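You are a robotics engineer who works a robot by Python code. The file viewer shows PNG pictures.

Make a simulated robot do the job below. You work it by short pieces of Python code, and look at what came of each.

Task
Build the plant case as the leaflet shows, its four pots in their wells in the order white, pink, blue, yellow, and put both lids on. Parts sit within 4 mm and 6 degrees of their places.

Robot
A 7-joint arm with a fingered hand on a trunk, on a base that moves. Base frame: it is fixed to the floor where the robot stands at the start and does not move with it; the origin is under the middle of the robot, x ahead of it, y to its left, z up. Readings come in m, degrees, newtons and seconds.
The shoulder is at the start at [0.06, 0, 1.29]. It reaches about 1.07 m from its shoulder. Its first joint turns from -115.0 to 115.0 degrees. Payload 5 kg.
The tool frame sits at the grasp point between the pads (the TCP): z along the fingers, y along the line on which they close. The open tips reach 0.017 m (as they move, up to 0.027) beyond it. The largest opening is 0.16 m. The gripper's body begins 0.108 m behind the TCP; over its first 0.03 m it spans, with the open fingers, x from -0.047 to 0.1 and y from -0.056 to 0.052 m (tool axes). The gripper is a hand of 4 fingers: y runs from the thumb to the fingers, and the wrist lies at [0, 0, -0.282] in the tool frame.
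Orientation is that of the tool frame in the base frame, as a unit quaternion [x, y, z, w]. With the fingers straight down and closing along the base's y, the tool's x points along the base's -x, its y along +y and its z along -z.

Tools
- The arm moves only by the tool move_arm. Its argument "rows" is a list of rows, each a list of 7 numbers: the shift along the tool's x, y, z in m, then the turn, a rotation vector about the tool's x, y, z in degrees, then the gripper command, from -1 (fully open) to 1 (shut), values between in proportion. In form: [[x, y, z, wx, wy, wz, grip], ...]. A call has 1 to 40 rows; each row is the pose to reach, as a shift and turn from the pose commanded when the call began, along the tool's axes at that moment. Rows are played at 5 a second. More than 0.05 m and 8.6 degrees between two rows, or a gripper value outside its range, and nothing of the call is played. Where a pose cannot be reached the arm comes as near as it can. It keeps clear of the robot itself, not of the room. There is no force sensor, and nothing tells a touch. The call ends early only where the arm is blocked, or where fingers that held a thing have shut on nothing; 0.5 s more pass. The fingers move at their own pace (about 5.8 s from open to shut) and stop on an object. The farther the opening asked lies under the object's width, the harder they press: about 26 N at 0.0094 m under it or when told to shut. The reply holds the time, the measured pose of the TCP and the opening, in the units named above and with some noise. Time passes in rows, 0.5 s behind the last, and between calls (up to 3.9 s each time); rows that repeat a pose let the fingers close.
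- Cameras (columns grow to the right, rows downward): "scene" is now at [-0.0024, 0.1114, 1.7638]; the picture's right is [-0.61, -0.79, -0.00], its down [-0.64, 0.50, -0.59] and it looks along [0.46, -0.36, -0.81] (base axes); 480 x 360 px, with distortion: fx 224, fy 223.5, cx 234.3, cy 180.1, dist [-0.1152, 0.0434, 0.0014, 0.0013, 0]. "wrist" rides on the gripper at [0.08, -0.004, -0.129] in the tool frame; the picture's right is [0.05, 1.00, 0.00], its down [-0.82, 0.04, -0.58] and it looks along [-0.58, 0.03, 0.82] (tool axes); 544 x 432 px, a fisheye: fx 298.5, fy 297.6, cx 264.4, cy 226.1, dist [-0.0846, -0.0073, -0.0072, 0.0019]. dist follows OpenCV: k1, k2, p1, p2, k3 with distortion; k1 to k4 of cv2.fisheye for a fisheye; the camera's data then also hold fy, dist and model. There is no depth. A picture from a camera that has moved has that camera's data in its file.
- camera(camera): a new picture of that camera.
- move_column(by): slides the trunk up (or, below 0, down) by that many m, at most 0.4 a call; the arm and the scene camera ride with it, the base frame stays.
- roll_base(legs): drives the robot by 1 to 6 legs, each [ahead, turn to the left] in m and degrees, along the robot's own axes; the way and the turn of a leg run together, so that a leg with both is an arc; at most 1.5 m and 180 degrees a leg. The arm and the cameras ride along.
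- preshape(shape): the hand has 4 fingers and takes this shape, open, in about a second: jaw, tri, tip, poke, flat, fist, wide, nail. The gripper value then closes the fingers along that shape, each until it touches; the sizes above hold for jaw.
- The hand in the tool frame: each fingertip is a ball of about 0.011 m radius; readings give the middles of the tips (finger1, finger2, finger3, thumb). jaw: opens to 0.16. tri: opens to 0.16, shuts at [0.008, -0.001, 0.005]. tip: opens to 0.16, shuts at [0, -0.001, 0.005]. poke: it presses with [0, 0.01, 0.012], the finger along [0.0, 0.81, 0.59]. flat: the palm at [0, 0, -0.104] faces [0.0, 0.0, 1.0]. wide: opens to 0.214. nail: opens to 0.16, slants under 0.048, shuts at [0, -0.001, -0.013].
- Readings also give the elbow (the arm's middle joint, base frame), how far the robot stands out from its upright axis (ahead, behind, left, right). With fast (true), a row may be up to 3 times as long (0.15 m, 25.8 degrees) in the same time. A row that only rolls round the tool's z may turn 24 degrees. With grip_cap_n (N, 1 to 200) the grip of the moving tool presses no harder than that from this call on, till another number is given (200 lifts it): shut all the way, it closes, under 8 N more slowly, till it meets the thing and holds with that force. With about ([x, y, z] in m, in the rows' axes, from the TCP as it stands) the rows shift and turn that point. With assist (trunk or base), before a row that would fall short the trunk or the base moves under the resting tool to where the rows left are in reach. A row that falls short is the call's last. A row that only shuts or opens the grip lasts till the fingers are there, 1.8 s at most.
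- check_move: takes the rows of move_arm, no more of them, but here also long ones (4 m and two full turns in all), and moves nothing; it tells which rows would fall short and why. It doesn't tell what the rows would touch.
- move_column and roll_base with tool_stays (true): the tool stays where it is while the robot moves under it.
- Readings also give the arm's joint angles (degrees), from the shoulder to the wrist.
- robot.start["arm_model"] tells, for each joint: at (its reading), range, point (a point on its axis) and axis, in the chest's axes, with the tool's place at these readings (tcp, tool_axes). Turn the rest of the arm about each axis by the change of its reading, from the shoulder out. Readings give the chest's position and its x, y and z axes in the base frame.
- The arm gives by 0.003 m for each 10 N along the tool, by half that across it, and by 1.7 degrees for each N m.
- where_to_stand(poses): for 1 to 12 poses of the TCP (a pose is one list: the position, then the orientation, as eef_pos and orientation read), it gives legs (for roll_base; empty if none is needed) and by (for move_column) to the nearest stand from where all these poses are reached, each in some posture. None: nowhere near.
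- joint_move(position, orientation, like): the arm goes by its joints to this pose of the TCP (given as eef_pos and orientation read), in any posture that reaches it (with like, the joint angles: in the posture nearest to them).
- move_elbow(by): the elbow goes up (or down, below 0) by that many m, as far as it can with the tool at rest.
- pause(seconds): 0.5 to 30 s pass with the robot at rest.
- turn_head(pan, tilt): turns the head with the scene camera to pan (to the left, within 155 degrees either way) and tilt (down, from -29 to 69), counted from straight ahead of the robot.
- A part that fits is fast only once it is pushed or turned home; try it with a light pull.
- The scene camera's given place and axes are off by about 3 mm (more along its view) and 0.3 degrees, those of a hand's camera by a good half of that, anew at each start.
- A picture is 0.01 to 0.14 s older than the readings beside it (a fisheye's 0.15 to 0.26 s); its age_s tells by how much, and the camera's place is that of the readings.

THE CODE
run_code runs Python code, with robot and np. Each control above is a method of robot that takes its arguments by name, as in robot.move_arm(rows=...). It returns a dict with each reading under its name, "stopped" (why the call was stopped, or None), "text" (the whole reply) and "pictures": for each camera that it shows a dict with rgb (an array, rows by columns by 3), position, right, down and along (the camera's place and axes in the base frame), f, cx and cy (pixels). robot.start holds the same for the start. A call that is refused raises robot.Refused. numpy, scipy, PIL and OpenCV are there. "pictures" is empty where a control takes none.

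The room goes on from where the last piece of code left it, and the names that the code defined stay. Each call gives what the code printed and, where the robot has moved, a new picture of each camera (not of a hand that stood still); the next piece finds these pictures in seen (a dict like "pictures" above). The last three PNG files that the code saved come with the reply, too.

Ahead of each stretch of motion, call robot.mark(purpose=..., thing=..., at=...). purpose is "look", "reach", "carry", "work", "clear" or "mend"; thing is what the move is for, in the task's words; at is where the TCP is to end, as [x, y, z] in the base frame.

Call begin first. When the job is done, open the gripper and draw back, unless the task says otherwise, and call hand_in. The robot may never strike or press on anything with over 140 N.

Request:
begin()

```text
The code runs in /workdir/runs/start0.
t: 0.0
eef_pos: [-0.0489, -0.5977, 1.146]
orientation: [0.0, 1.0, 0.0, 0.001]
finger_gap: 0.1597
shape: jaw
fingertips: [[0.0303, 0.0901, 0.0072], [-0.0002, 0.0901, 0.0072], [-0.03, 0.0899, 0.0069], [0.0002, -0.0906, 0.0036]]
joint angles: [86.7, 34.9, -19.3, 86.3, -7.4, 71.6, 141.3]
elbow: [0.0613, -0.2502, 1.5873]
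trunk travel left (down, up): [-0.899, 0.091]
robot x, y, heading: [-0.0012, -0.0002, -0.4]
stands out: [0.302, 0.302, 0.345, 0.706]
chest position: [-0.0003, -0.0001, 1.2895]
chest axes: [[1.0, 0.0, 0.0], [0.0, 1.0, 0.0001], [0.0, -0.0001, 1.0]]
head pan, tilt: [-37.9, 54.0]
at 0 s; pictures: scene, wrist
```

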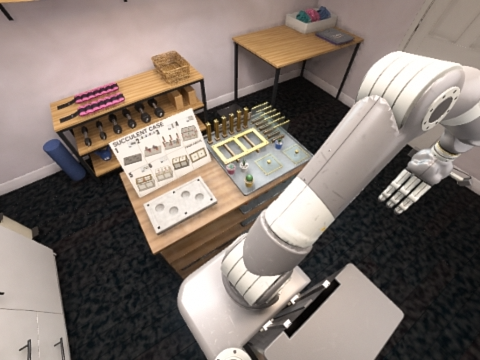

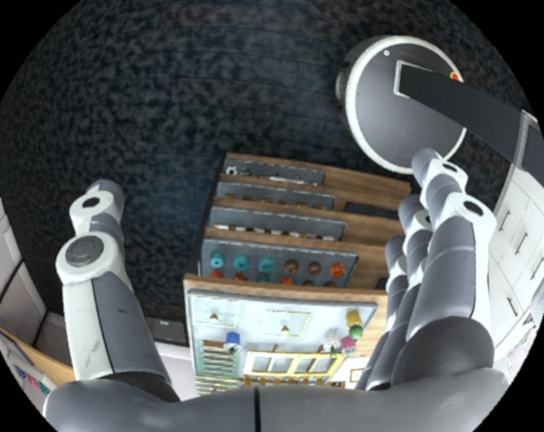

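```python
import cv2
from PIL import Image
s=robot.start
print(s.keys())
print(s['arm_model'])
for k,p in s['pictures'].items():
    print(k,{a:b for a,b in p.items() if a!='rgb'})
im=s['pictures']['scene']['rgb']
Image.fromarray(im[90:270,100:330]).resize((1380,1080),Image.LANCZOS).save('a.png')
im=s['pictures']['wrist']['rgb']
Image.fromarray(im[260:410,170:400]).resize((1380,900),Image.LANCZOS).save('b.png')
print([m for m in dir(robot) if not m.startswith('_')])
```

```text
dict_keys(['stopped', 'text', 't', 'eef_pos', 'orientation', 'finger_gap', 'shape', 'fingertips', 'joint angles', 'elbow', 'trunk travel left (down, up)', 'robot x, y, heading', 'stands out', 'chest position', 'chest axes', 'head pan, tilt', 'pictures', 'arm_model'])
{'at': [86.75, 34.94, -19.28, 86.31, -7.37, 71.56, 141.27], 'range': [[-112.0, 112.0], [-18.0, 155.0], [-147.0, 147.0], [2.0, 147.0], [-164.0, 164.0], [-164.0, 164.0], [-172.0, 172.0]], 'point': [[0.06, 0.0002, -0.0999], [0.06, 0.0002, 0.0001], [0.0638, -0.0662, 0.0952], [0.0613, -0.2523, 0.2959], [0.0277, -0.3768, 0.2684], [-0.048, -0.5977, 0.1383], [-0.0481, -0.5977, 0.0683]], 'axis': [[0.0, -0.0001, -1.0], [0.9984, 0.0567, 0.0], [0.0325, -0.5717, 0.8198], [0.9577, -0.2168, -0.1891], [-0.2831, -0.8264, -0.4867], [0.6752, -0.5418, -0.5005], [-0.0009, -0.0005, -1.0]], 'slides': [False, False, False, False, False, False, False], 'tcp': [-0.0483, -0.5978, -0.1435], 'tool_axes': [[-1.0, -0.0003, 0.0009], [-0.0003, 1.0, -0.0005], [-0.0009, -0.0005, -1.0]]}
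scene {'position': array([-0.0024,  0.1114,  1.7638]), 'right': array([-6.150e-01, -7.886e-01, -1.000e-04]), 'down': array([-0.638 ,  0.4977, -0.5876]), 'along': array([ 0.4634, -0.3613, -0.8092]), 'f': 224.0, 'cx': 234.3, 'cy': 180.1, 'fy': 223.5, 'dist': array([-0.1152,  0.0434,  0.0014,  0.0013,  0.    ]), 'model': 'radial', 'age_s': 0.111}
wrist {'position': array([-0.1284, -0.6032,  1.2751]), 'right': array([-5.210e-02,  9.987e-01, -8.000e-04]), 'down': array([0.8154, 0.043 , 0.5773]), 'along': array([ 0.5765,  0.0294, -0.8166]), 'f': 298.5, 'cx': 264.4, 'cy': 226.1, 'fy': 297.6, 'dist': array([-0.0846, -0.0073, -0.0072,  0.0019]), 'model': 'fisheye', 'age_s': 0.155}
['Refused', 'start']
at 0 s; pictures: a.png, b.png
```

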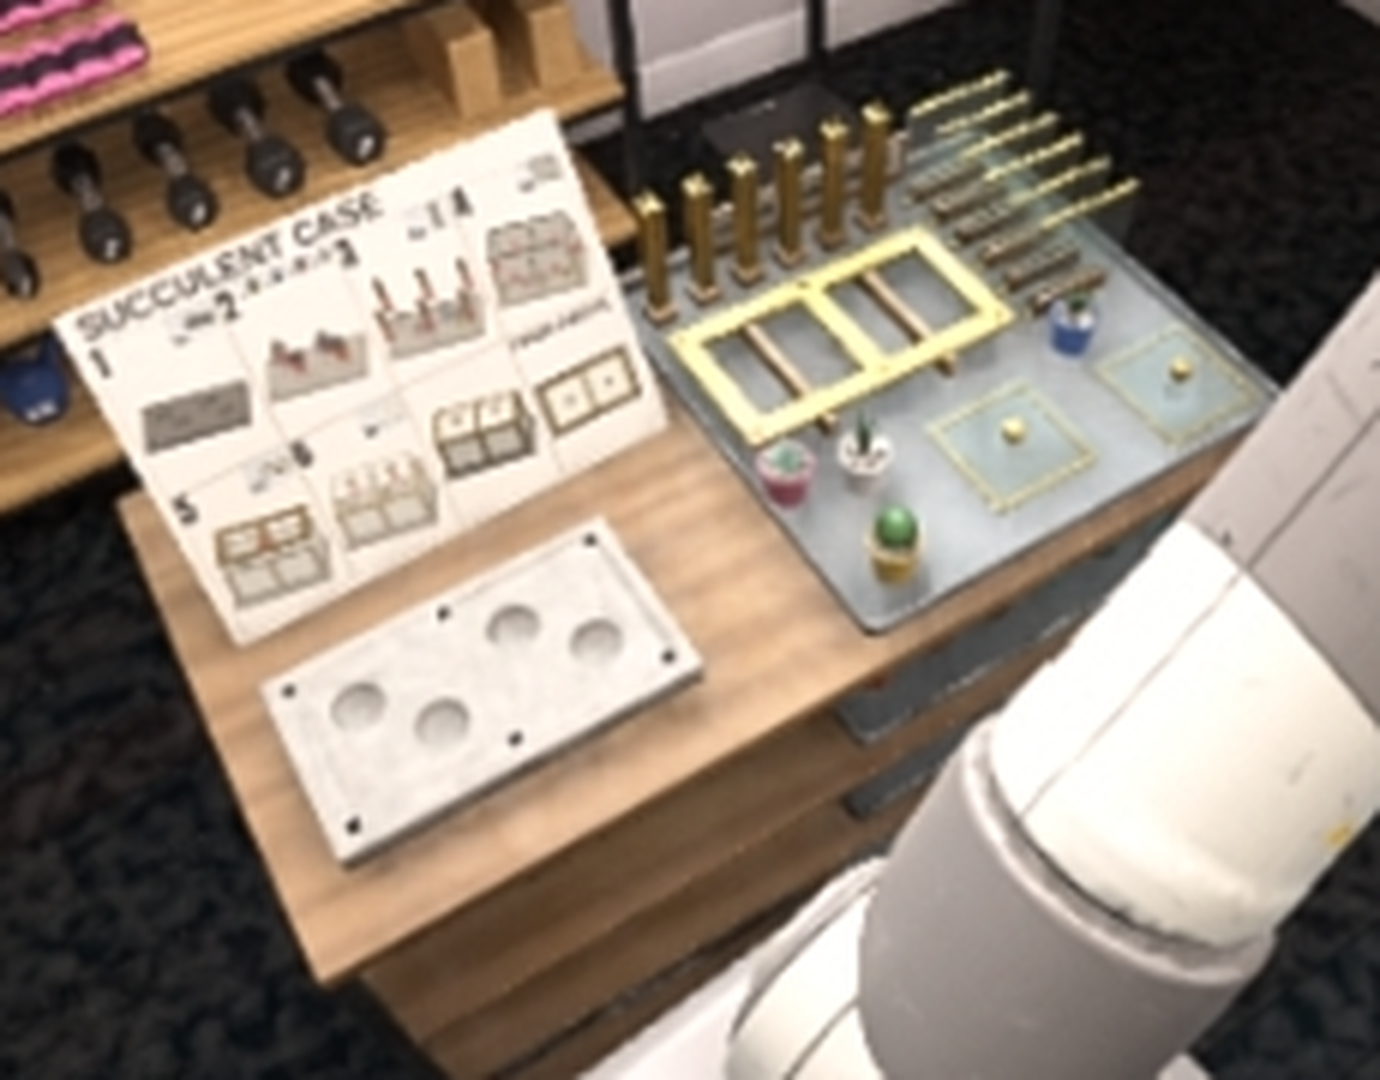

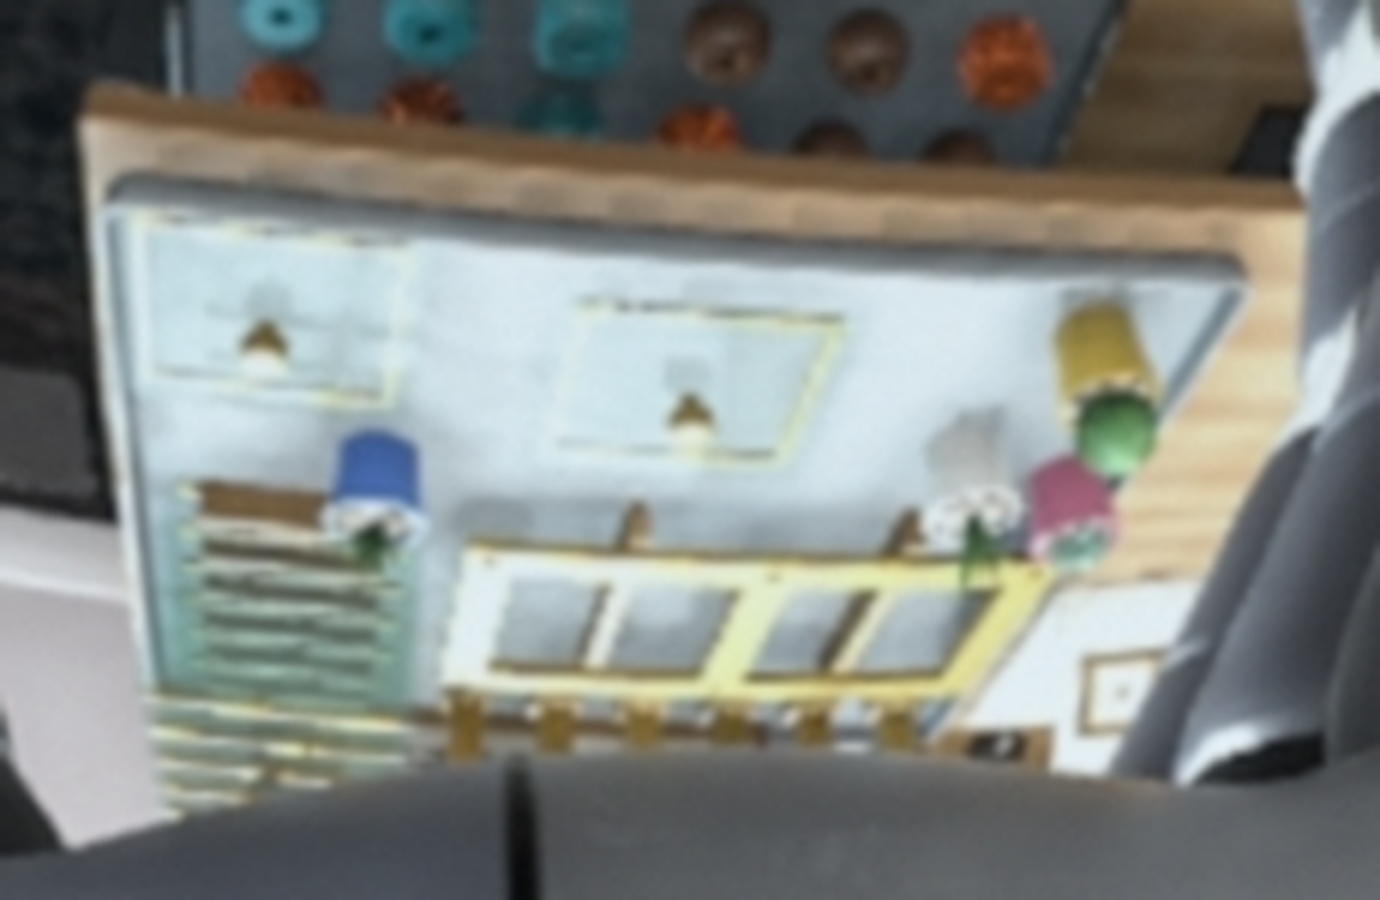

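```python
from scipy.spatial.transform import Rotation as Rot
from scipy.optimize import least_squares
def Kof(p): return np.array([[p['f'],0,p['cx']],[0,p['fy'],p['cy']],[0,0,1.]])
def Rof(p):
    M=np.array([p['right'],p['down'],p['along']]).T
    u,_,vt=np.linalg.svd(M); return u@vt
def proj(p,P):
    P=np.atleast_2d(np.array(P,float)); c=(P-p['position'])@Rof(p)
    d=p['dist']
    if p['model']=='fisheye':
        r=np.hypot(c[:,0],c[:,1]); th=np.arctan2(r,c[:,2])
        td=th*(1+d[0]*th**2+d[1]*th**4+d[2]*th**6+d[3]*th**8)
        x=c[:,0]/np.maximum(r,1e-12)*td; y=c[:,1]/np.maximum(r,1e-12)*td
    else:
        a=c[:,0]/c[:,2]; b=c[:,1]/c[:,2]; r2=a*a+b*b
        k=1+d[0]*r2+d[1]*r2**2+d[4]*r2**3
        x=a*k+2*d[2]*a*b+d[3]*(r2+2*a*a); y=b*k+d[2]*(r2+2*b*b)+2*d[3]*a*b
    return np.c_[p['f']*x+p['cx'],p['fy']*y+p['cy']]
def ray(p,uv):
    uv=np.atleast_2d(np.array(uv,float)); d=p['dist']
    if p['model']=='fisheye':
        x=(uv[:,0]-p['cx'])/p['f']; y=(uv[:,1]-p['cy'])/p['fy']; td=np.hypot(x,y); th=td.copy()
        for _ in range(20):
            f=th*(1+d[0]*th**2+d[1]*th**4+d[2]*th**6+d[3]*th**8)-td
            th-=f/(1+3*d[0]*th**2+5*d[1]*th**4+7*d[2]*th**6+9*d[3]*th**8)
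        s_=np.sin(th)/np.maximum(td,1e-12); c=np.c_[x*s_,y*s_,np.cos(th)]
    else:
        n=cv2.undistortPointsIter(uv.reshape(-1,1,2),Kof(p),np.array(d),None,None,(3,100,1e-10)).reshape(-1,2)
        c=np.c_[n,np.ones(len(n))]; c/=np.linalg.norm(c,axis=1)[:,None]
    return c@Rof(p).T
def onz(p,uv,z):
    r=ray(p,uv); t=(z-p['position'][2])/r[:,2]; return p['position']+r*t[:,None]
def tri(obs):
    A=np.zeros((3,3)); b=np.zeros(3)
    for p,uv in obs:
        r=ray(p,uv)[0]; M=np.eye(3)-np.outer(r,r); A+=M; b+=M@p['position']
    X=np.linalg.solve(A,b)
    return X,[np.round(proj(p,X)[0]-uv,1) for p,uv in obs]
def snap(cam,n=6):
    ps=[robot.camera(camera=cam)['pictures'][cam] for _ in range(n)]
    q=dict(ps[-1]); q['rgb']=np.mean([x['rgb'].astype(np.float32) for x in ps],0)
    for k in ['position','right','down','along']: q[k]=np.mean([x[k] for x in ps],0)
    return q
def crop(p,x0,y0,x1,y1,sc,name,pts=None,grid=10,gamma=1.0,lines=None):
    im=np.clip(p['rgb'],0,255).astype(np.float32)
    M=np.array([[1/sc,0,x0],[0,1/sc,y0]])
    out=cv2.warpAffine(im,M,(int((x1-x0)*sc),int((y1-y0)*sc)),flags=cv2.INTER_CUBIC|cv2.WARP_INVERSE_MAP)
    out=(255*(np.clip(out,0,255)/255)**gamma).astype(np.uint8).copy()
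    if grid:
        for x in range(int(np.ceil(x0/grid))*grid,int(x1),grid):
            X=int((x-x0)*sc); cv2.line(out,(X,0),(X,8),(255,0,0),1); cv2.putText(out,str(x),(X-12,20),0,0.4,(255,0,0),1)
        for y in range(int(np.ceil(y0/grid))*grid,int(y1),grid):
            Y=int((y-y0)*sc); cv2.line(out,(0,Y),(8,Y),(255,0,0),1); cv2.putText(out,str(y),(10,Y+4),0,0.4,(255,0,0),1)
    if pts is not None:
        for u,v in proj(p,pts): cv2.drawMarker(out,(int(round((u-x0)*sc)),int(round((v-y0)*sc))),(255,0,255),0,9,1)
    if lines is not None:
        for a,b in lines:
            uv=proj(p,np.linspace(a,b,12)); uv=(uv-[x0,y0])*sc
            cv2.polylines(out,[np.round(uv*16).astype(np.int32)],False,(255,0,255),1,cv2.LINE_AA,4)
    if name: Image.fromarray(out).save(name)
    return out
np.set_printoptions(precision=4,suppress=True,linewidth=160)
S0=snap('scene',10); W0=snap('wrist',10)
r=robot.camera(camera='scene'); print(r['text'])
def A(x,y): return np.array([100+(x+.5)/6-.5,90+(y+.5)/6-.5])
def B(x,y): return np.array([170+(x+.5)/6-.5,260+(y+.5)/6-.5])
for n,a,b in [('knob1',(1015,430),(690,425)),('knob2',(1181,370),(263,350)),('cactus',(897,525),(1116,435)),('traycorner',(872,632),(1243,270)),('frame c',(1015,316),(470,547)),('frame c2',(752,443),(1055,568))]:
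    print(n,tri([(S0,A(*a)),(W0,B(*b))]))
crop(S0,105,100,220,205,11,'a.png')
crop(S0,195,95,320,200,11,'b.png')
```

```text
taken
knob1 (array([ 0.5062, -0.5212,  0.8426]), [array([-0.1,  0.8]), array([-1. ,  1.4])])
knob2 (array([ 0.4671, -0.7006,  0.8396]), [array([-0.1,  0.6]), array([-0.9,  1.1])])
cactus (array([ 0.468 , -0.3472,  0.8809]), [array([-0. ,  1.1]), array([-1.1,  1.7])])
traycorner (array([ 0.4256, -0.2889,  0.8267]), [array([0.1, 1.1]), array([-1. ,  1.8])])
frame c (array([ 0.6074, -0.6144,  0.8505]), [array([-0.2,  0.9]), array([-1.1,  1.4])])
frame c2 (array([ 0.6347, -0.3217,  0.8507]), [array([-0. ,  0.7]), array([-0.6,  0.9])])
at 0 s; pictures: a.png, b.png
```

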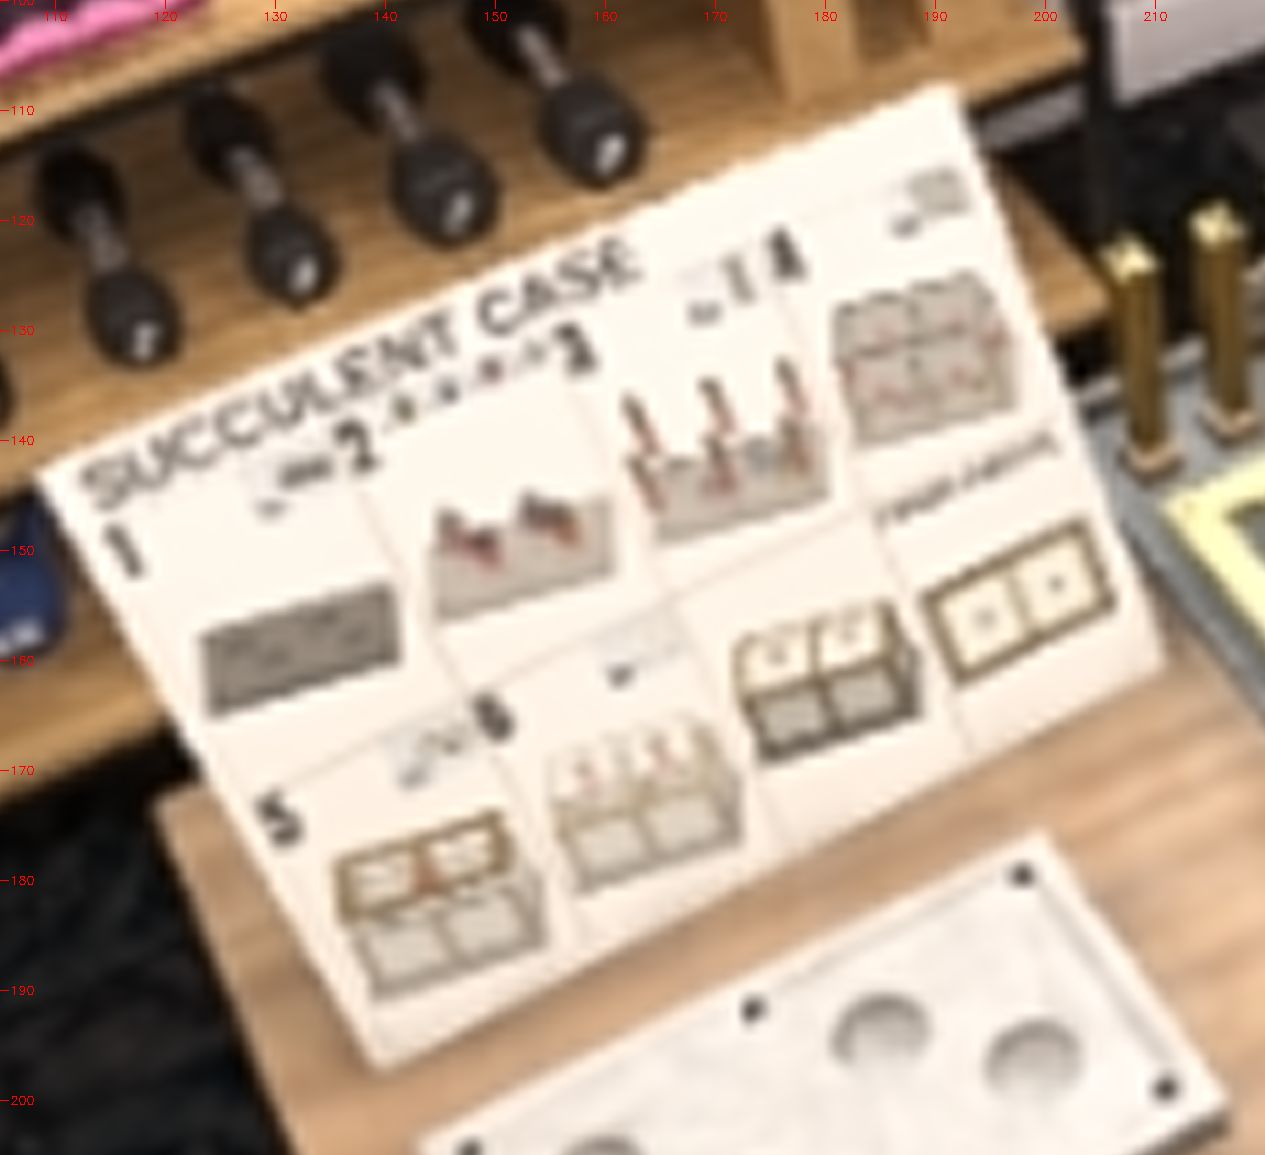

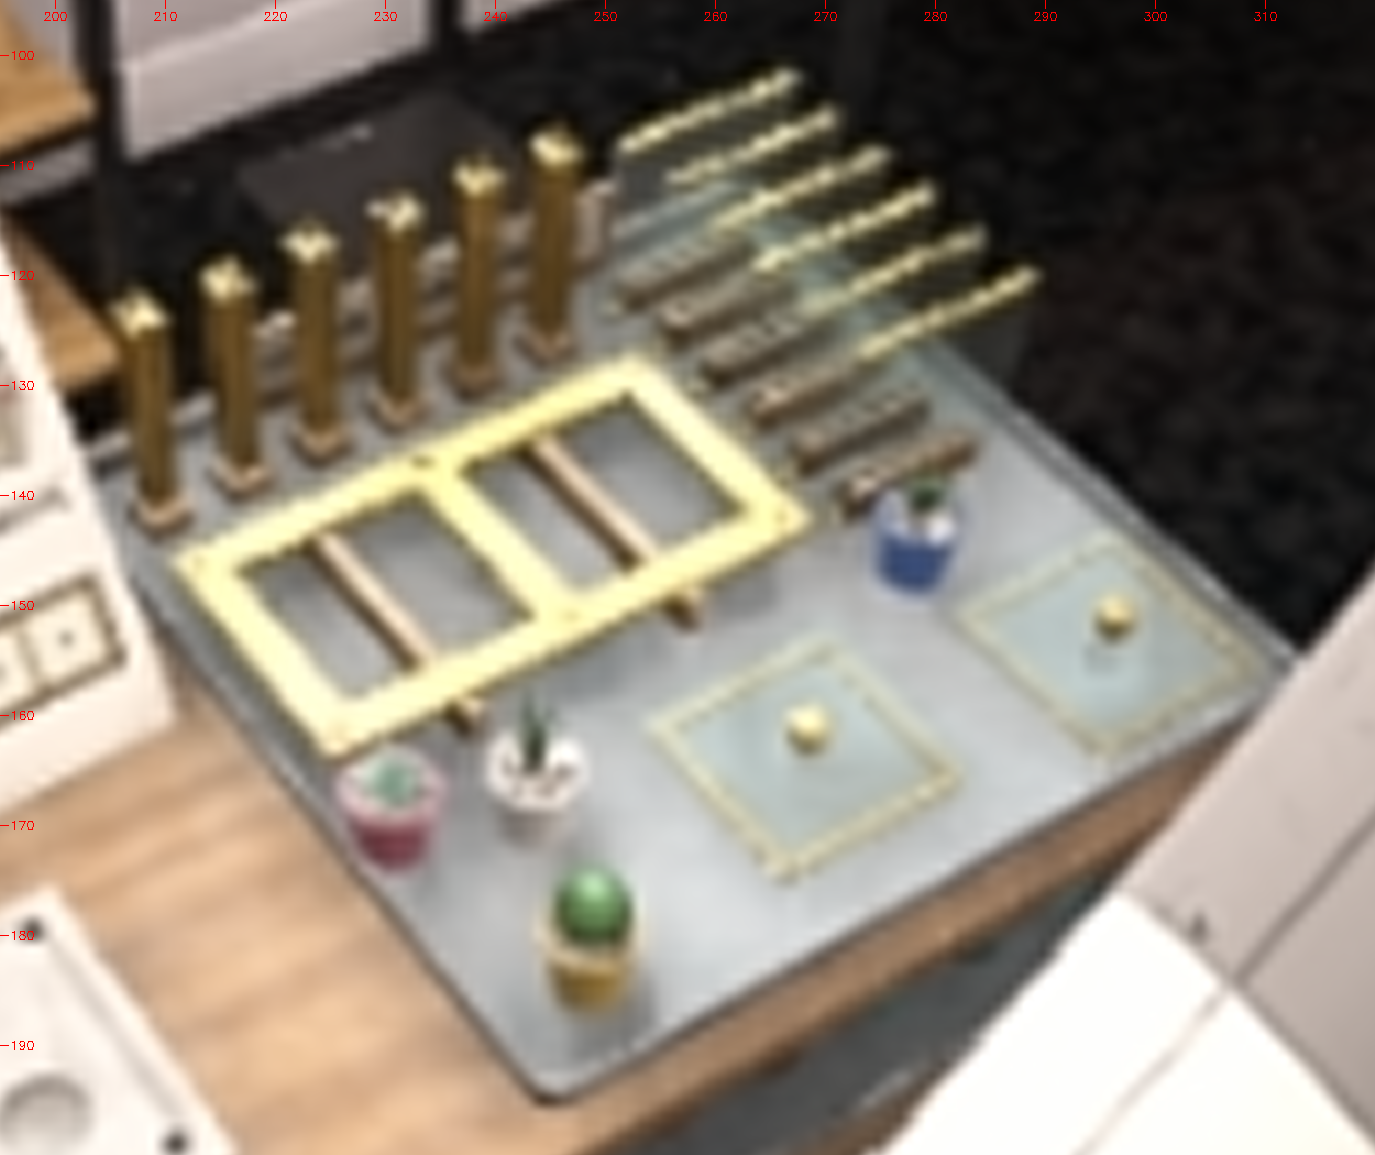

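```python
def ortho(p,z,x0,x1,y0,y1,res,name,grid=0.05,pts=None,gamma=1.0,lines=None):
    # up = +x, left=+y
    xs=np.arange(x1,x0,-res); ys=np.arange(y1,y0,-res)
    X,Y=np.meshgrid(xs,ys,indexing='ij')
    uv=proj(p,np.c_[X.ravel(),Y.ravel(),np.full(X.size,z)]).reshape(X.shape+(2,)).astype(np.float32)
    out=cv2.remap(p['rgb'].astype(np.float32),uv[...,0],uv[...,1],cv2.INTER_CUBIC)
    out=(255*(np.clip(out,0,255)/255)**gamma).astype(np.uint8).copy()
    if grid:
        for x in np.arange(np.ceil(x0/grid)*grid,x1,grid):
            r=int(round((x1-x)/res)); cv2.line(out,(0,r),(10,r),(255,0,0),1); cv2.putText(out,'%.3f'%x,(12,r+4),0,0.4,(255,0,0),1)
            for y in np.arange(np.ceil(y0/grid)*grid,y1,grid):
                cv2.circle(out,(int(round((y1-y)/res)),r),1,(255,0,0),-1)
        for y in np.arange(np.ceil(y0/grid)*grid,y1,grid):
            c=int(round((y1-y)/res)); cv2.line(out,(c,0),(c,10),(255,0,0),1); cv2.putText(out,'%.3f'%y,(c-20,22),0,0.4,(255,0,0),1)
    if pts is not None:
        for P in pts: cv2.drawMarker(out,(int(round((y1-P[1])/res)),int(round((x1-P[0])/res))),(255,0,255),0,9,1)
    if lines is not None:
        for a,b in lines:
            cv2.line(out,(int(round((y1-a[1])/res)),int(round((x1-a[0])/res))),(int(round((y1-b[1])/res)),int(round((x1-b[0])/res))),(255,0,255),1,cv2.LINE_AA)
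    if name: Image.fromarray(out).save(name)
    return out
ortho(S0,0.82,0.3,1.0,-0.85,0.25,0.0008,'a.png')
print(onz(S0,[A(289,692),A(444,613),A(590,540),A(353,826),A(515,739),A(669,657)],0.83))
print(onz(S0,[A(358,706),A(442,722),A(512,627),A(596,641)],0.83))
```

```text
[[ 0.6735  0.1174  0.83  ]
 [ 0.6626 -0.0213  0.83  ]
 [ 0.6509 -0.159   0.83  ]
 [ 0.5356  0.1291  0.83  ]
 [ 0.524  -0.008   0.83  ]
 [ 0.5117 -0.1462  0.83  ]]
[[ 0.627   0.0778  0.83  ]
 [ 0.5726  0.0306  0.83  ]
 [ 0.6154 -0.0596  0.83  ]
 [ 0.561  -0.1075  0.83  ]]
at 0 s; pictures: a.png
```

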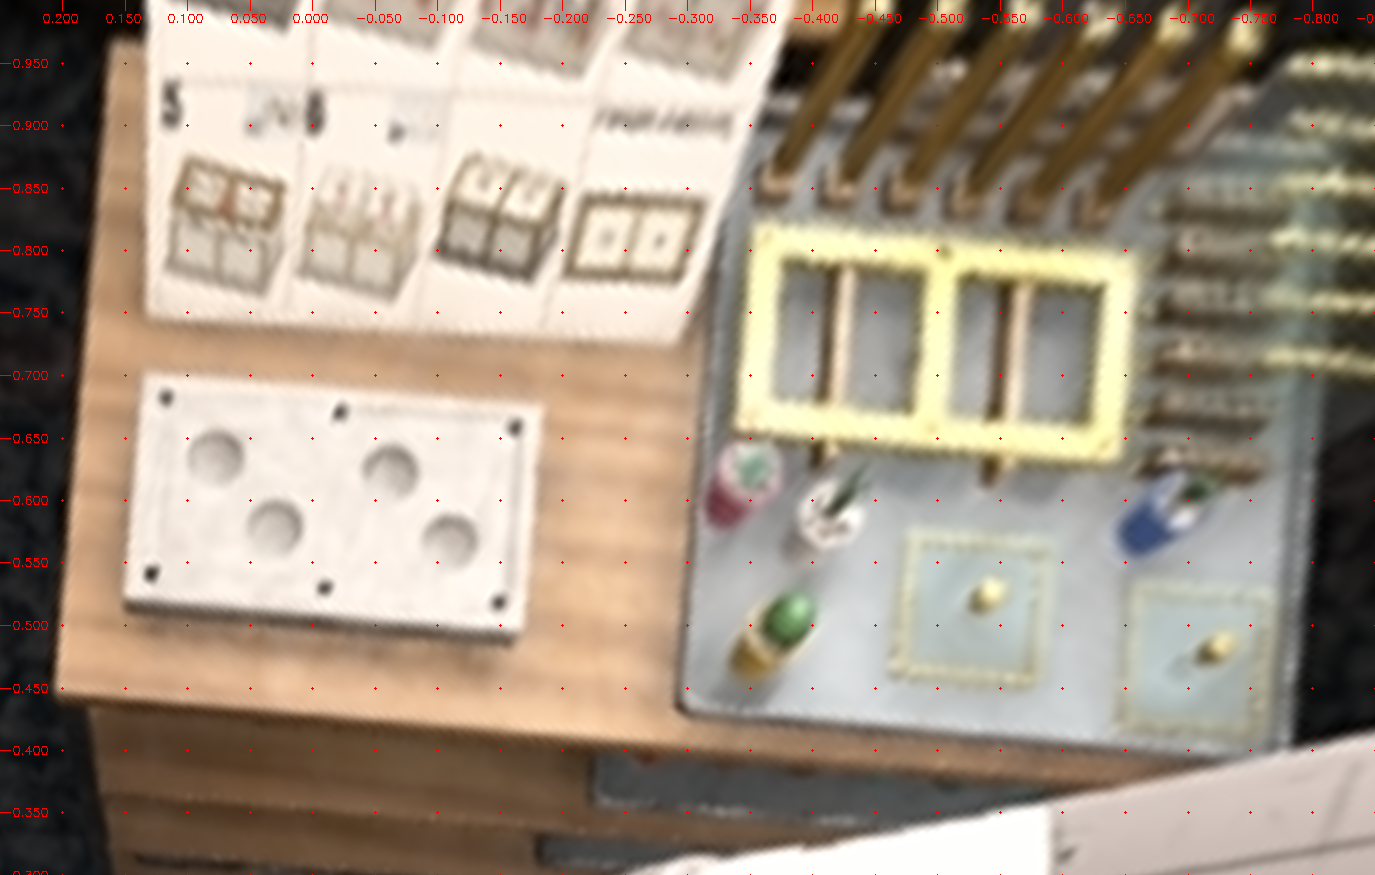

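```python
AM=s['arm_model']; q0=np.array(AM['at']); PT=np.array(AM['point']); AX=np.array(AM['axis']); AX/=np.linalg.norm(AX,axis=1)[:,None]
RNG=np.array(AM['range'])
def fk(q,allp=False):
    R=np.eye(3); t=np.zeros(3); P=[]
    for i in range(7):
        P.append(R@PT[i]+t)
        Ri=Rot.from_rotvec(AX[i]*np.radians(q[i]-q0[i])).as_matrix()
        t=t+R@(PT[i]-Ri@PT[i]); R=R@Ri
    p=R@np.array(AM['tcp'])+t; Rt=R@np.array(AM['tool_axes']).T
    return (p,Rt,np.array(P)) if allp else (p,Rt)
for e in [2,5,10,15,20,25,30,40,50]:
    q=q0.copy(); q[3]=e; _,_,P=fk(q,True); print(e,np.linalg.norm(P[5]-P[1]))
crop(W0,170,135,430,310,5,'a.png')
crop(S0,0,0,480,360,3,'b.png',grid=50,gamma=0.5)
def Rz(yaw):  # fingers down, tool x at azimuth yaw
    a=np.radians(yaw); x=np.array([np.cos(a),np.sin(a),0]); z=np.array([0,0,-1.]); return np.c_[x,np.cross(z,x),z]
def Q(R): return Rot.from_matrix(R).as_quat().tolist()
poses=[[0.83,-0.73,0.95]+Q(Rz(85)),[0.6735,0.1174,0.96]+Q(Rz(175)),[0.83,-0.62,0.96]+Q(Rz(85)),[0.605,0.123,1.09]+Q(Rz(175))]
print(robot.where_to_stand(poses=poses)['text'])
print(robot.where_to_stand(poses=poses[1:])['text'])
```

```text
2 0.7812573922573925
5 0.7827023616168017
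10 0.7839183395070226
15 0.7836421765114561
20 0.7818743984197254
25 0.7786183709263564
30 0.7738802932372909
40 0.7599968756419493
50 0.7403298283677152
legs: None
by: None
legs: None
by: None
at 0 s; pictures: scene, wrist, a.png, b.png
```

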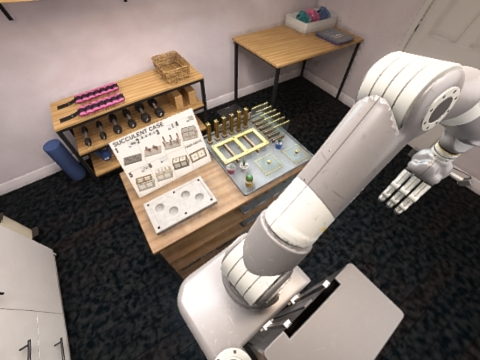

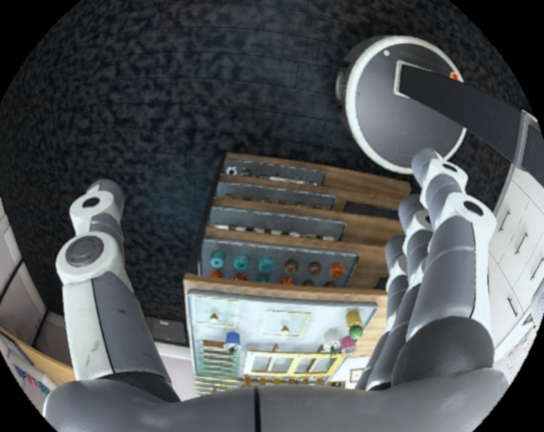

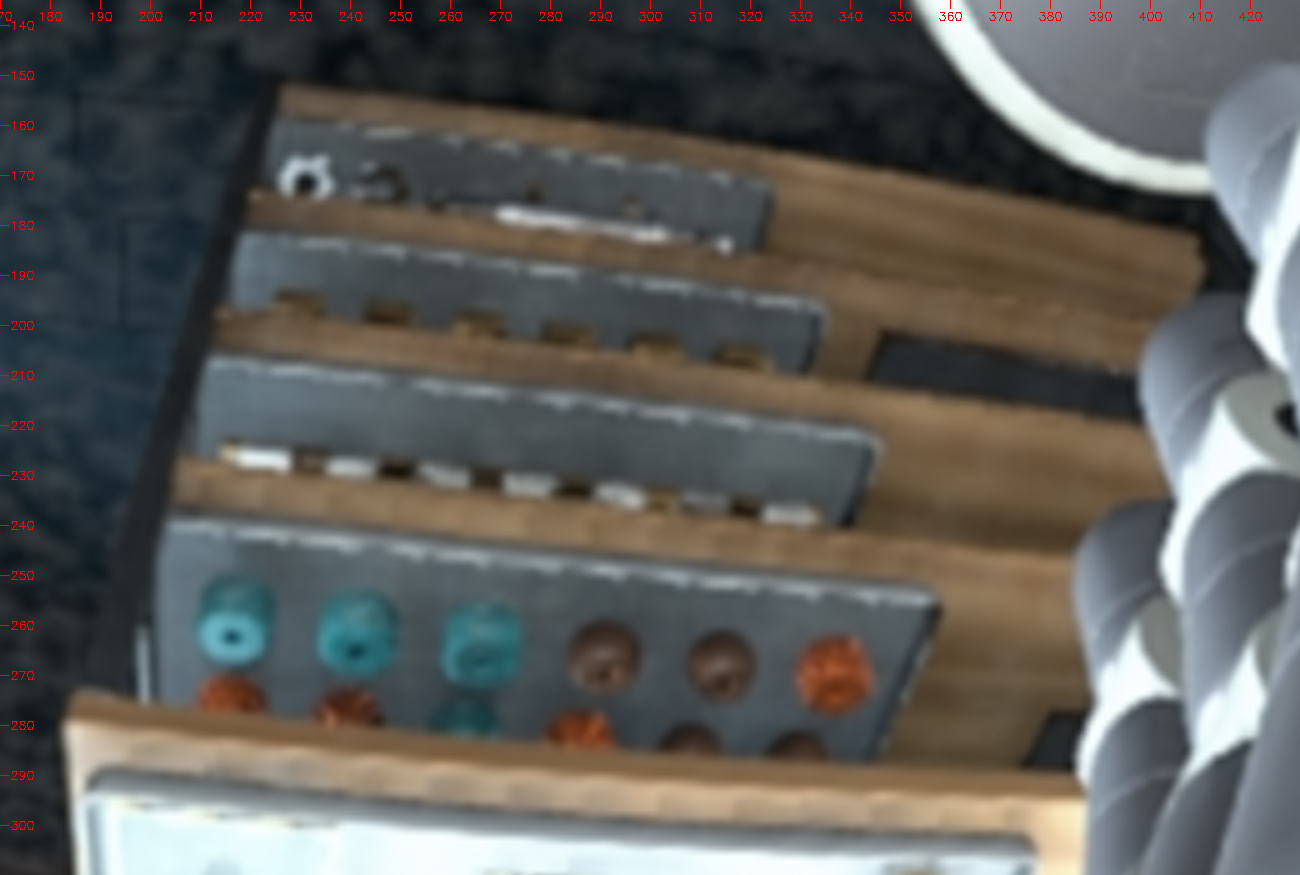

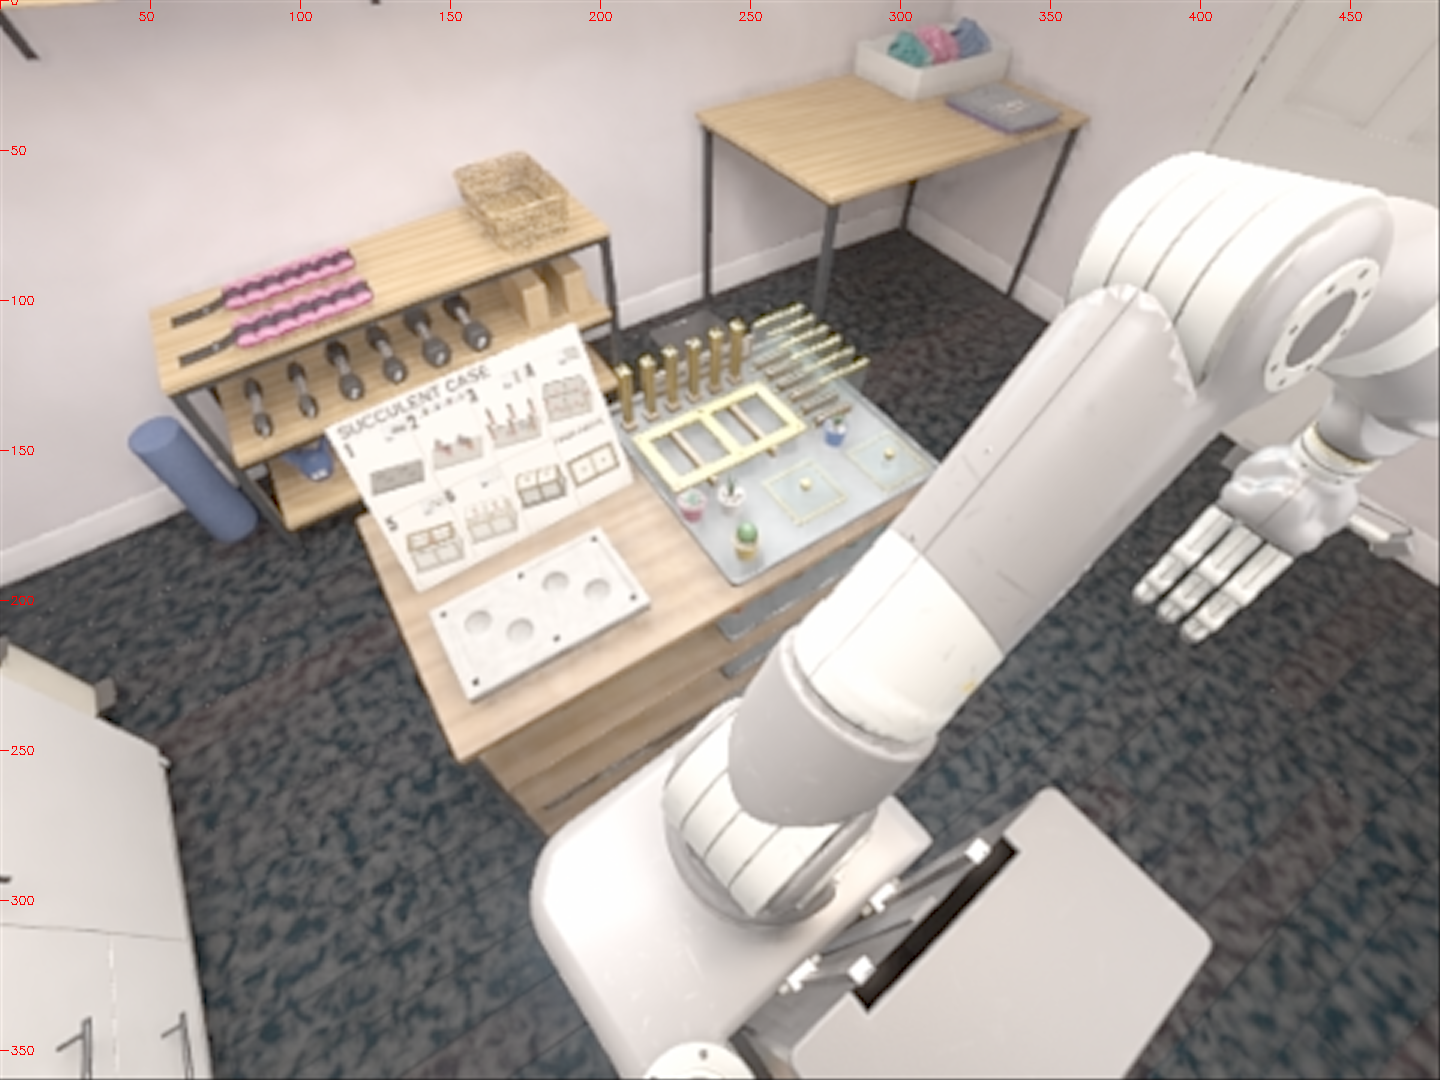

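```python
print('top edge',onz(W0,[(183,279),(386,295)],0.812), onz(S0,[A(325,978),A(1230,450)],0.812))
for z in [0,0.03,0.06]:
    print(z,onz(W0,[(226,152),(410,182.5)],z))
print(tri([(S0,A(835,708)),(W0,(349,283))]), tri([(S0,A(862,742)),(W0,(358,254))]), tri([(S0,A(868,820)),(W0,(346,222))]))
# leaflet corners
print(onz(S0,[A(243,645),A(670,428)],0.815))
for ps in ([[0.6735,0.1174,0.96]+Q(Rz(175)),[0.57,-0.65,0.86]+Q(Rz(175))],[[0.83,-0.62,0.96]+Q(Rz(85))],[[0.83,-0.62,0.96]+Q(Rz(85)),[0.65,0.03,0.96]+Q(Rz(85))]):
    print(robot.where_to_stand(poses=ps)['text'])
```

```text
top edge [[ 0.3571 -0.7651  0.812 ]
 [ 0.3988 -0.2639  0.812 ]] [[ 0.4509  0.2019  0.812 ]
 [ 0.3859 -0.6898  0.812 ]]
0 [[ 0.365  -0.7545  0.    ]
 [ 0.4488  0.1962  0.    ]]
0.03 [[ 0.3533 -0.751   0.03  ]
 [ 0.4352  0.1774  0.03  ]]
0.06 [[ 0.3417 -0.7474  0.06  ]
 [ 0.4216  0.1586  0.06  ]]
(array([ 0.4856, -0.3003,  0.6563]), [array([-0.1, -3.9]), array([ 3.9, -5.9])]) (array([ 0.431 , -0.2922,  0.6188]), [array([0.2, 1.1]), array([-1. ,  1.8])]) (array([ 0.4193, -0.2972,  0.4601]), [array([0.1, 0.6]), array([-0.5,  1. ])])
[[ 0.7509  0.1295  0.815 ]
 [ 0.7253 -0.2923  0.815 ]]
legs: [[0.0, -71.6], [0.2372, 0.0], [0.0, 71.6]]
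by: 0.0
legs: [[0.0, -68.2], [1.2117, 0.0], [0.0, 68.2]]
by: 0.0
legs: None
by: None
at 0 s; pictures: scene, wrist
```

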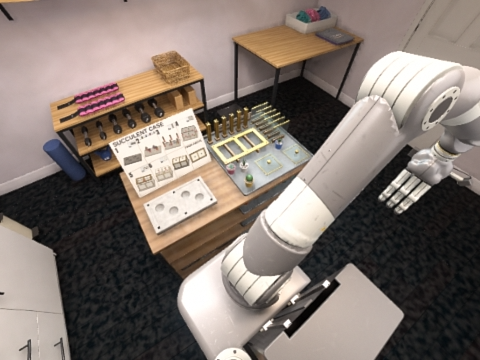

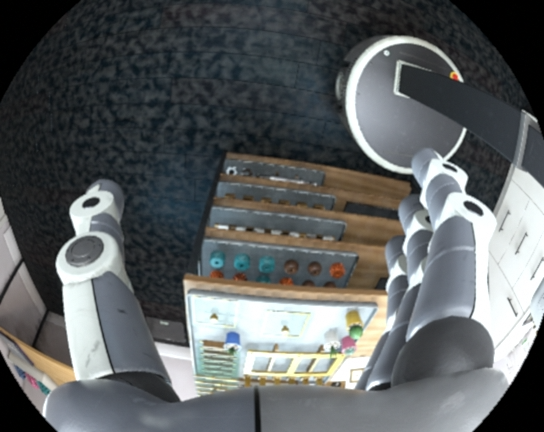

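```python
p0=np.array(s['eef_pos']); R0=Rot.from_quat(s['orientation']).as_matrix()
for d in [0.70,0.73,0.75,0.76,0.77,0.78]:
    tgt=np.array([0.06,-d,0.96]); row=list(R0.T@(tgt-p0))+[0,0,0,-1]
    print(d,robot.check_move(rows=[row])['text'])
```

```text
0.7 every row is in reach
fingertips at the last pose, as now bent (base frame): [[0.03, -0.61, 0.953], [0.06, -0.61, 0.953], [0.09, -0.61, 0.953], [0.06, -0.792, 0.956]]
0.73 every row is in reach
fingertips at the last pose, as now bent (base frame): [[0.03, -0.64, 0.953], [0.06, -0.64, 0.953], [0.09, -0.64, 0.953], [0.06, -0.822, 0.956]]
0.75 every row is in reach
fingertips at the last pose, as now bent (base frame): [[0.03, -0.66, 0.953], [0.06, -0.66, 0.953], [0.09, -0.66, 0.953], [0.06, -0.842, 0.956]]
0.76 every row is in reach
fingertips at the last pose, as now bent (base frame): [[0.03, -0.67, 0.953], [0.06, -0.67, 0.953], [0.09, -0.67, 0.953], [0.06, -0.852, 0.956]]
0.77 every row is in reach
fingertips at the last pose, as now bent (base frame): [[0.03, -0.68, 0.953], [0.06, -0.68, 0.953], [0.09, -0.68, 0.953], [0.06, -0.862, 0.956]]
0.78 every row is in reach
fingertips at the last pose, as now bent (base frame): [[0.03, -0.69, 0.953], [0.06, -0.69, 0.953], [0.09, -0.69, 0.953], [0.06, -0.872, 0.956]]
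at 0 s; pictures: scene, wrist
```

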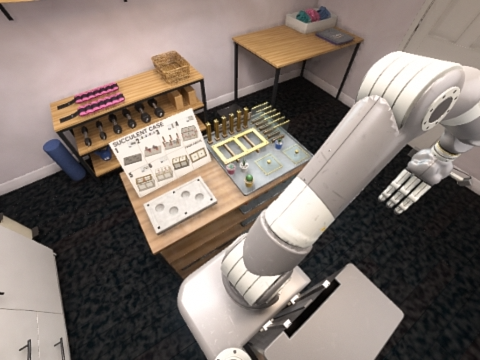

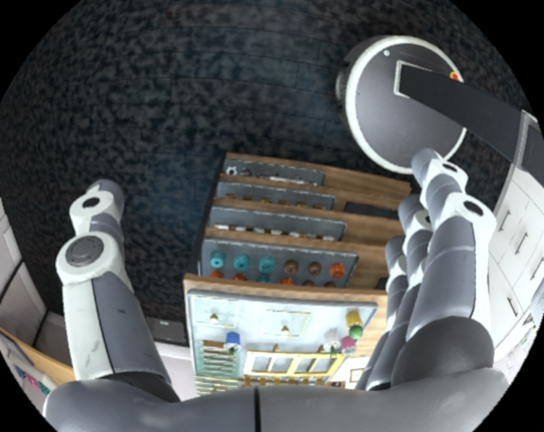

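```python
ps=[robot.camera(camera='wrist') for _ in range(5)]
print(ps[0].keys()); print(np.array([x['pictures']['wrist']['position'] for x in ps])); print(np.array([x['pictures']['wrist']['along'] for x in ps]))
robot.mark(purpose='reach',thing='white pot',at=[0.6,-0.44,1.146])
r=robot.roll_base(legs=[[0,90]]); print(r['text'])
S1=snap('scene',8); W1=snap('wrist',8)
crop(W1,0,0,544,432,2.5,'a.png',grid=50)
```

```text
dict_keys(['stopped', 'text', 'taken', 'pictures'])
[[-0.1284 -0.6032  1.2751]
 [-0.1284 -0.6032  1.2751]
 [-0.1284 -0.6032  1.2751]
 [-0.1284 -0.6032  1.2751]
 [-0.1284 -0.6032  1.2751]]
[[ 0.5765  0.0294 -0.8166]
 [ 0.5765  0.0294 -0.8166]
 [ 0.5765  0.0294 -0.8166]
 [ 0.5765  0.0294 -0.8166]
 [ 0.5765  0.0294 -0.8166]]
t: 4.1
eef_pos: [0.6011, -0.0352, 1.1458]
orientation: [0.715, -0.699, 0.001, 0.001]
finger_gap: 0.1597
shape: jaw
fingertips: [[0.0303, 0.0901, 0.0072], [-0.0002, 0.0901, 0.0072], [-0.03, 0.0899, 0.0069], [0.0002, -0.0906, 0.0036]]
joint angles: [86.7, 35.0, -19.4, 86.2, -7.4, 71.6, 141.3]
elbow: [0.2521, 0.0657, 1.5883]
trunk travel left (down, up): [-0.899, 0.091]
robot x, y, heading: [-0.0, -0.0008, 91.4]
stands out: [0.302, 0.302, 0.345, 0.707]
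chest position: [-0.0001, 0.0003, 1.2894]
chest axes: [[-0.0218, 0.9998, -0.0002], [-0.9998, -0.0218, 0.0002], [0.0002, 0.0002, 1.0]]
head pan, tilt: [-37.9, 54.0]
at 4 s; pictures: scene, wrist, a.png
```

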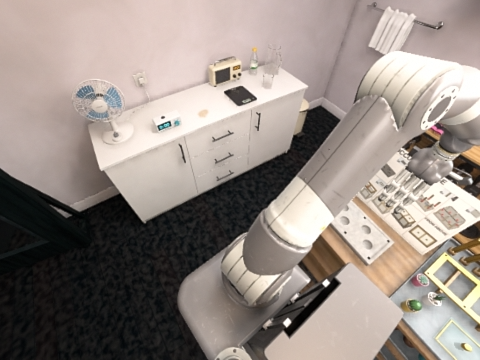

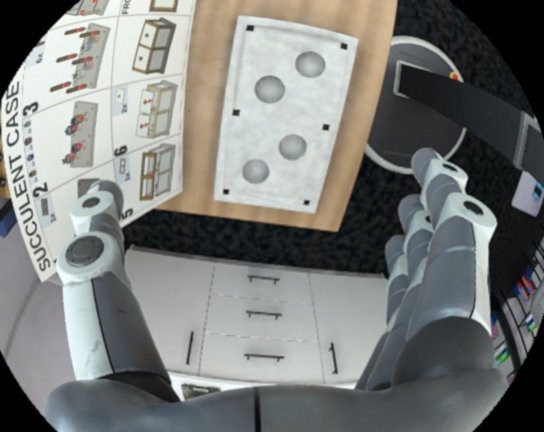

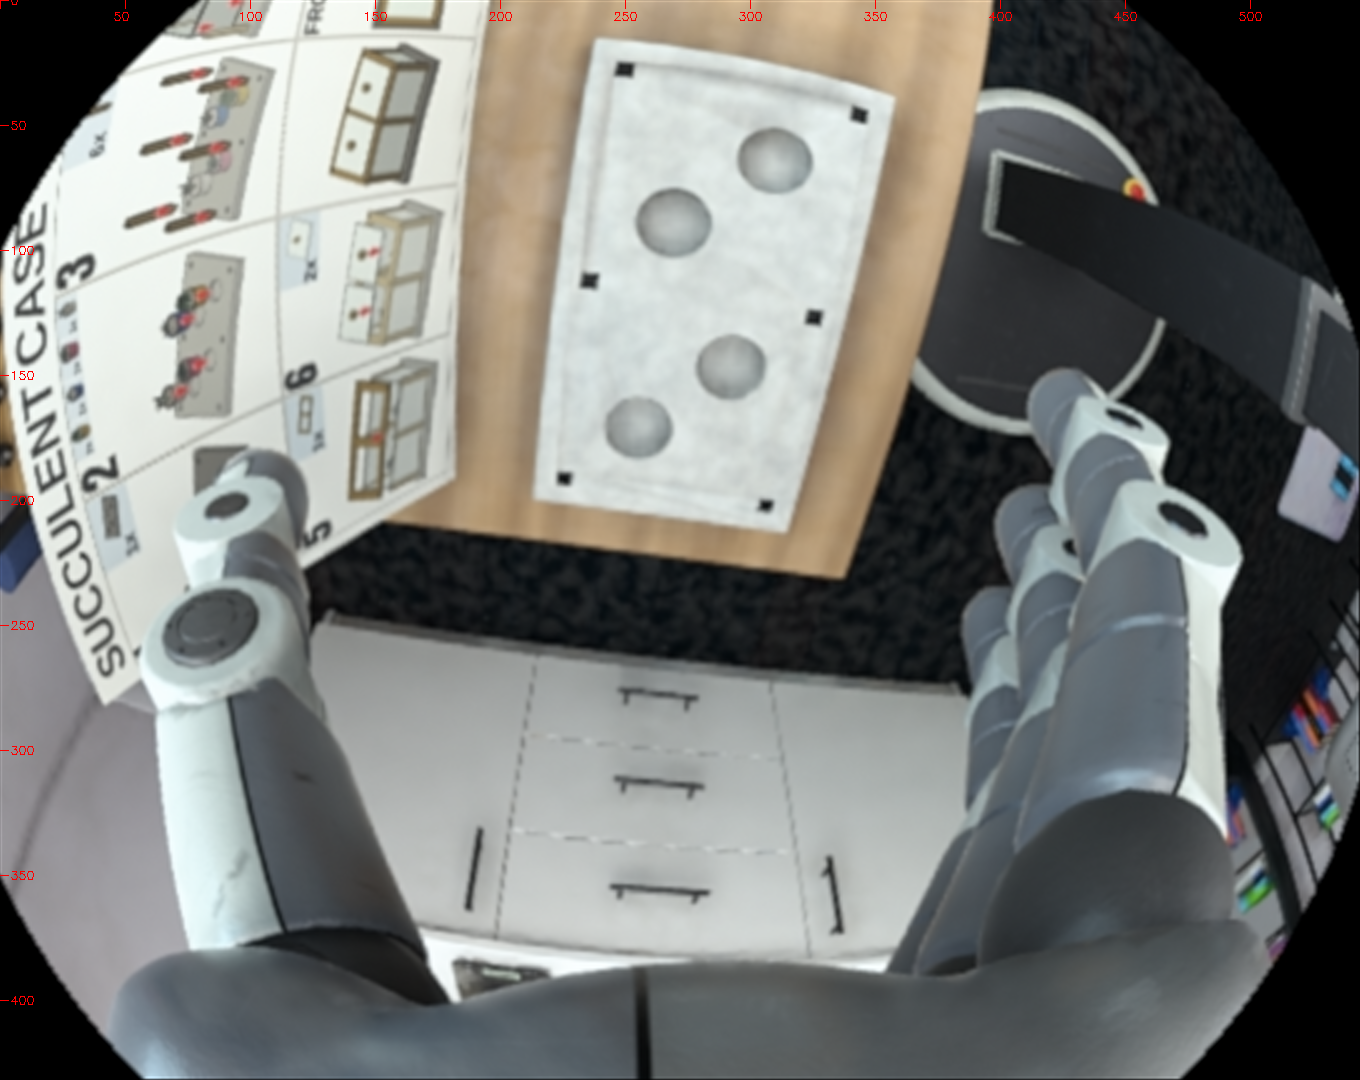

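```python
def view(p,target,up,fov,name,size=(1000,800),gamma=1.0,lines=None):
    a=np.array(target)-p['position']; a/=np.linalg.norm(a); r_=np.cross(a,up); r_/=np.linalg.norm(r_); d=np.cross(a,r_)
    f=size[0]/2/np.tan(np.radians(fov/2)); U,V=np.meshgrid(np.arange(size[0])-size[0]/2,np.arange(size[1])-size[1]/2)
    P=p['position']+a+U.reshape(-1,1)/f*r_+V.reshape(-1,1)/f*d
    uv=proj(p,P).reshape(U.shape+(2,)).astype(np.float32)
    out=cv2.remap(p['rgb'].astype(np.float32),uv[...,0],uv[...,1],cv2.INTER_CUBIC)
    out=(255*(np.clip(out,0,255)/255)**gamma).astype(np.uint8)
    if name: Image.fromarray(out).save(name)
    return out
view(W1,[0.83,-0.08,0.92],[1,0,0.5],70,'a.png',(1400,1000))
r=robot.roll_base(legs=[[-0.385,0]]); print(r['text'])
S2=snap('scene',8); W2=snap('wrist',8)
crop(W2,0,0,544,432,2.5,'b.png',grid=50)
crop(S2,300,100,480,360,5,'c.png',grid=50)
```

```text
t: 6.9
eef_pos: [0.6079, -0.4347, 1.1461]
orientation: [0.715, -0.699, 0.0, 0.0]
finger_gap: 0.1597
shape: jaw
fingertips: [[0.0303, 0.0901, 0.0072], [-0.0002, 0.0901, 0.0072], [-0.03, 0.0899, 0.0069], [0.0002, -0.0906, 0.0036]]
joint angles: [86.7, 35.0, -19.4, 86.2, -7.3, 71.6, 141.2]
elbow: [0.261, -0.3308, 1.5865]
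trunk travel left (down, up): [-0.899, 0.091]
robot x, y, heading: [0.009, -0.399, 91.4]
stands out: [0.302, 0.302, 0.345, 0.707]
chest position: [0.0089, -0.3983, 1.2902]
chest axes: [[-0.0219, 0.9998, 0.0004], [-0.9998, -0.0219, 0.0002], [0.0002, -0.0004, 1.0]]
head pan, tilt: [-38.0, 54.0]
at 7 s; pictures: scene, wrist, a.png, b.png, c.png
```

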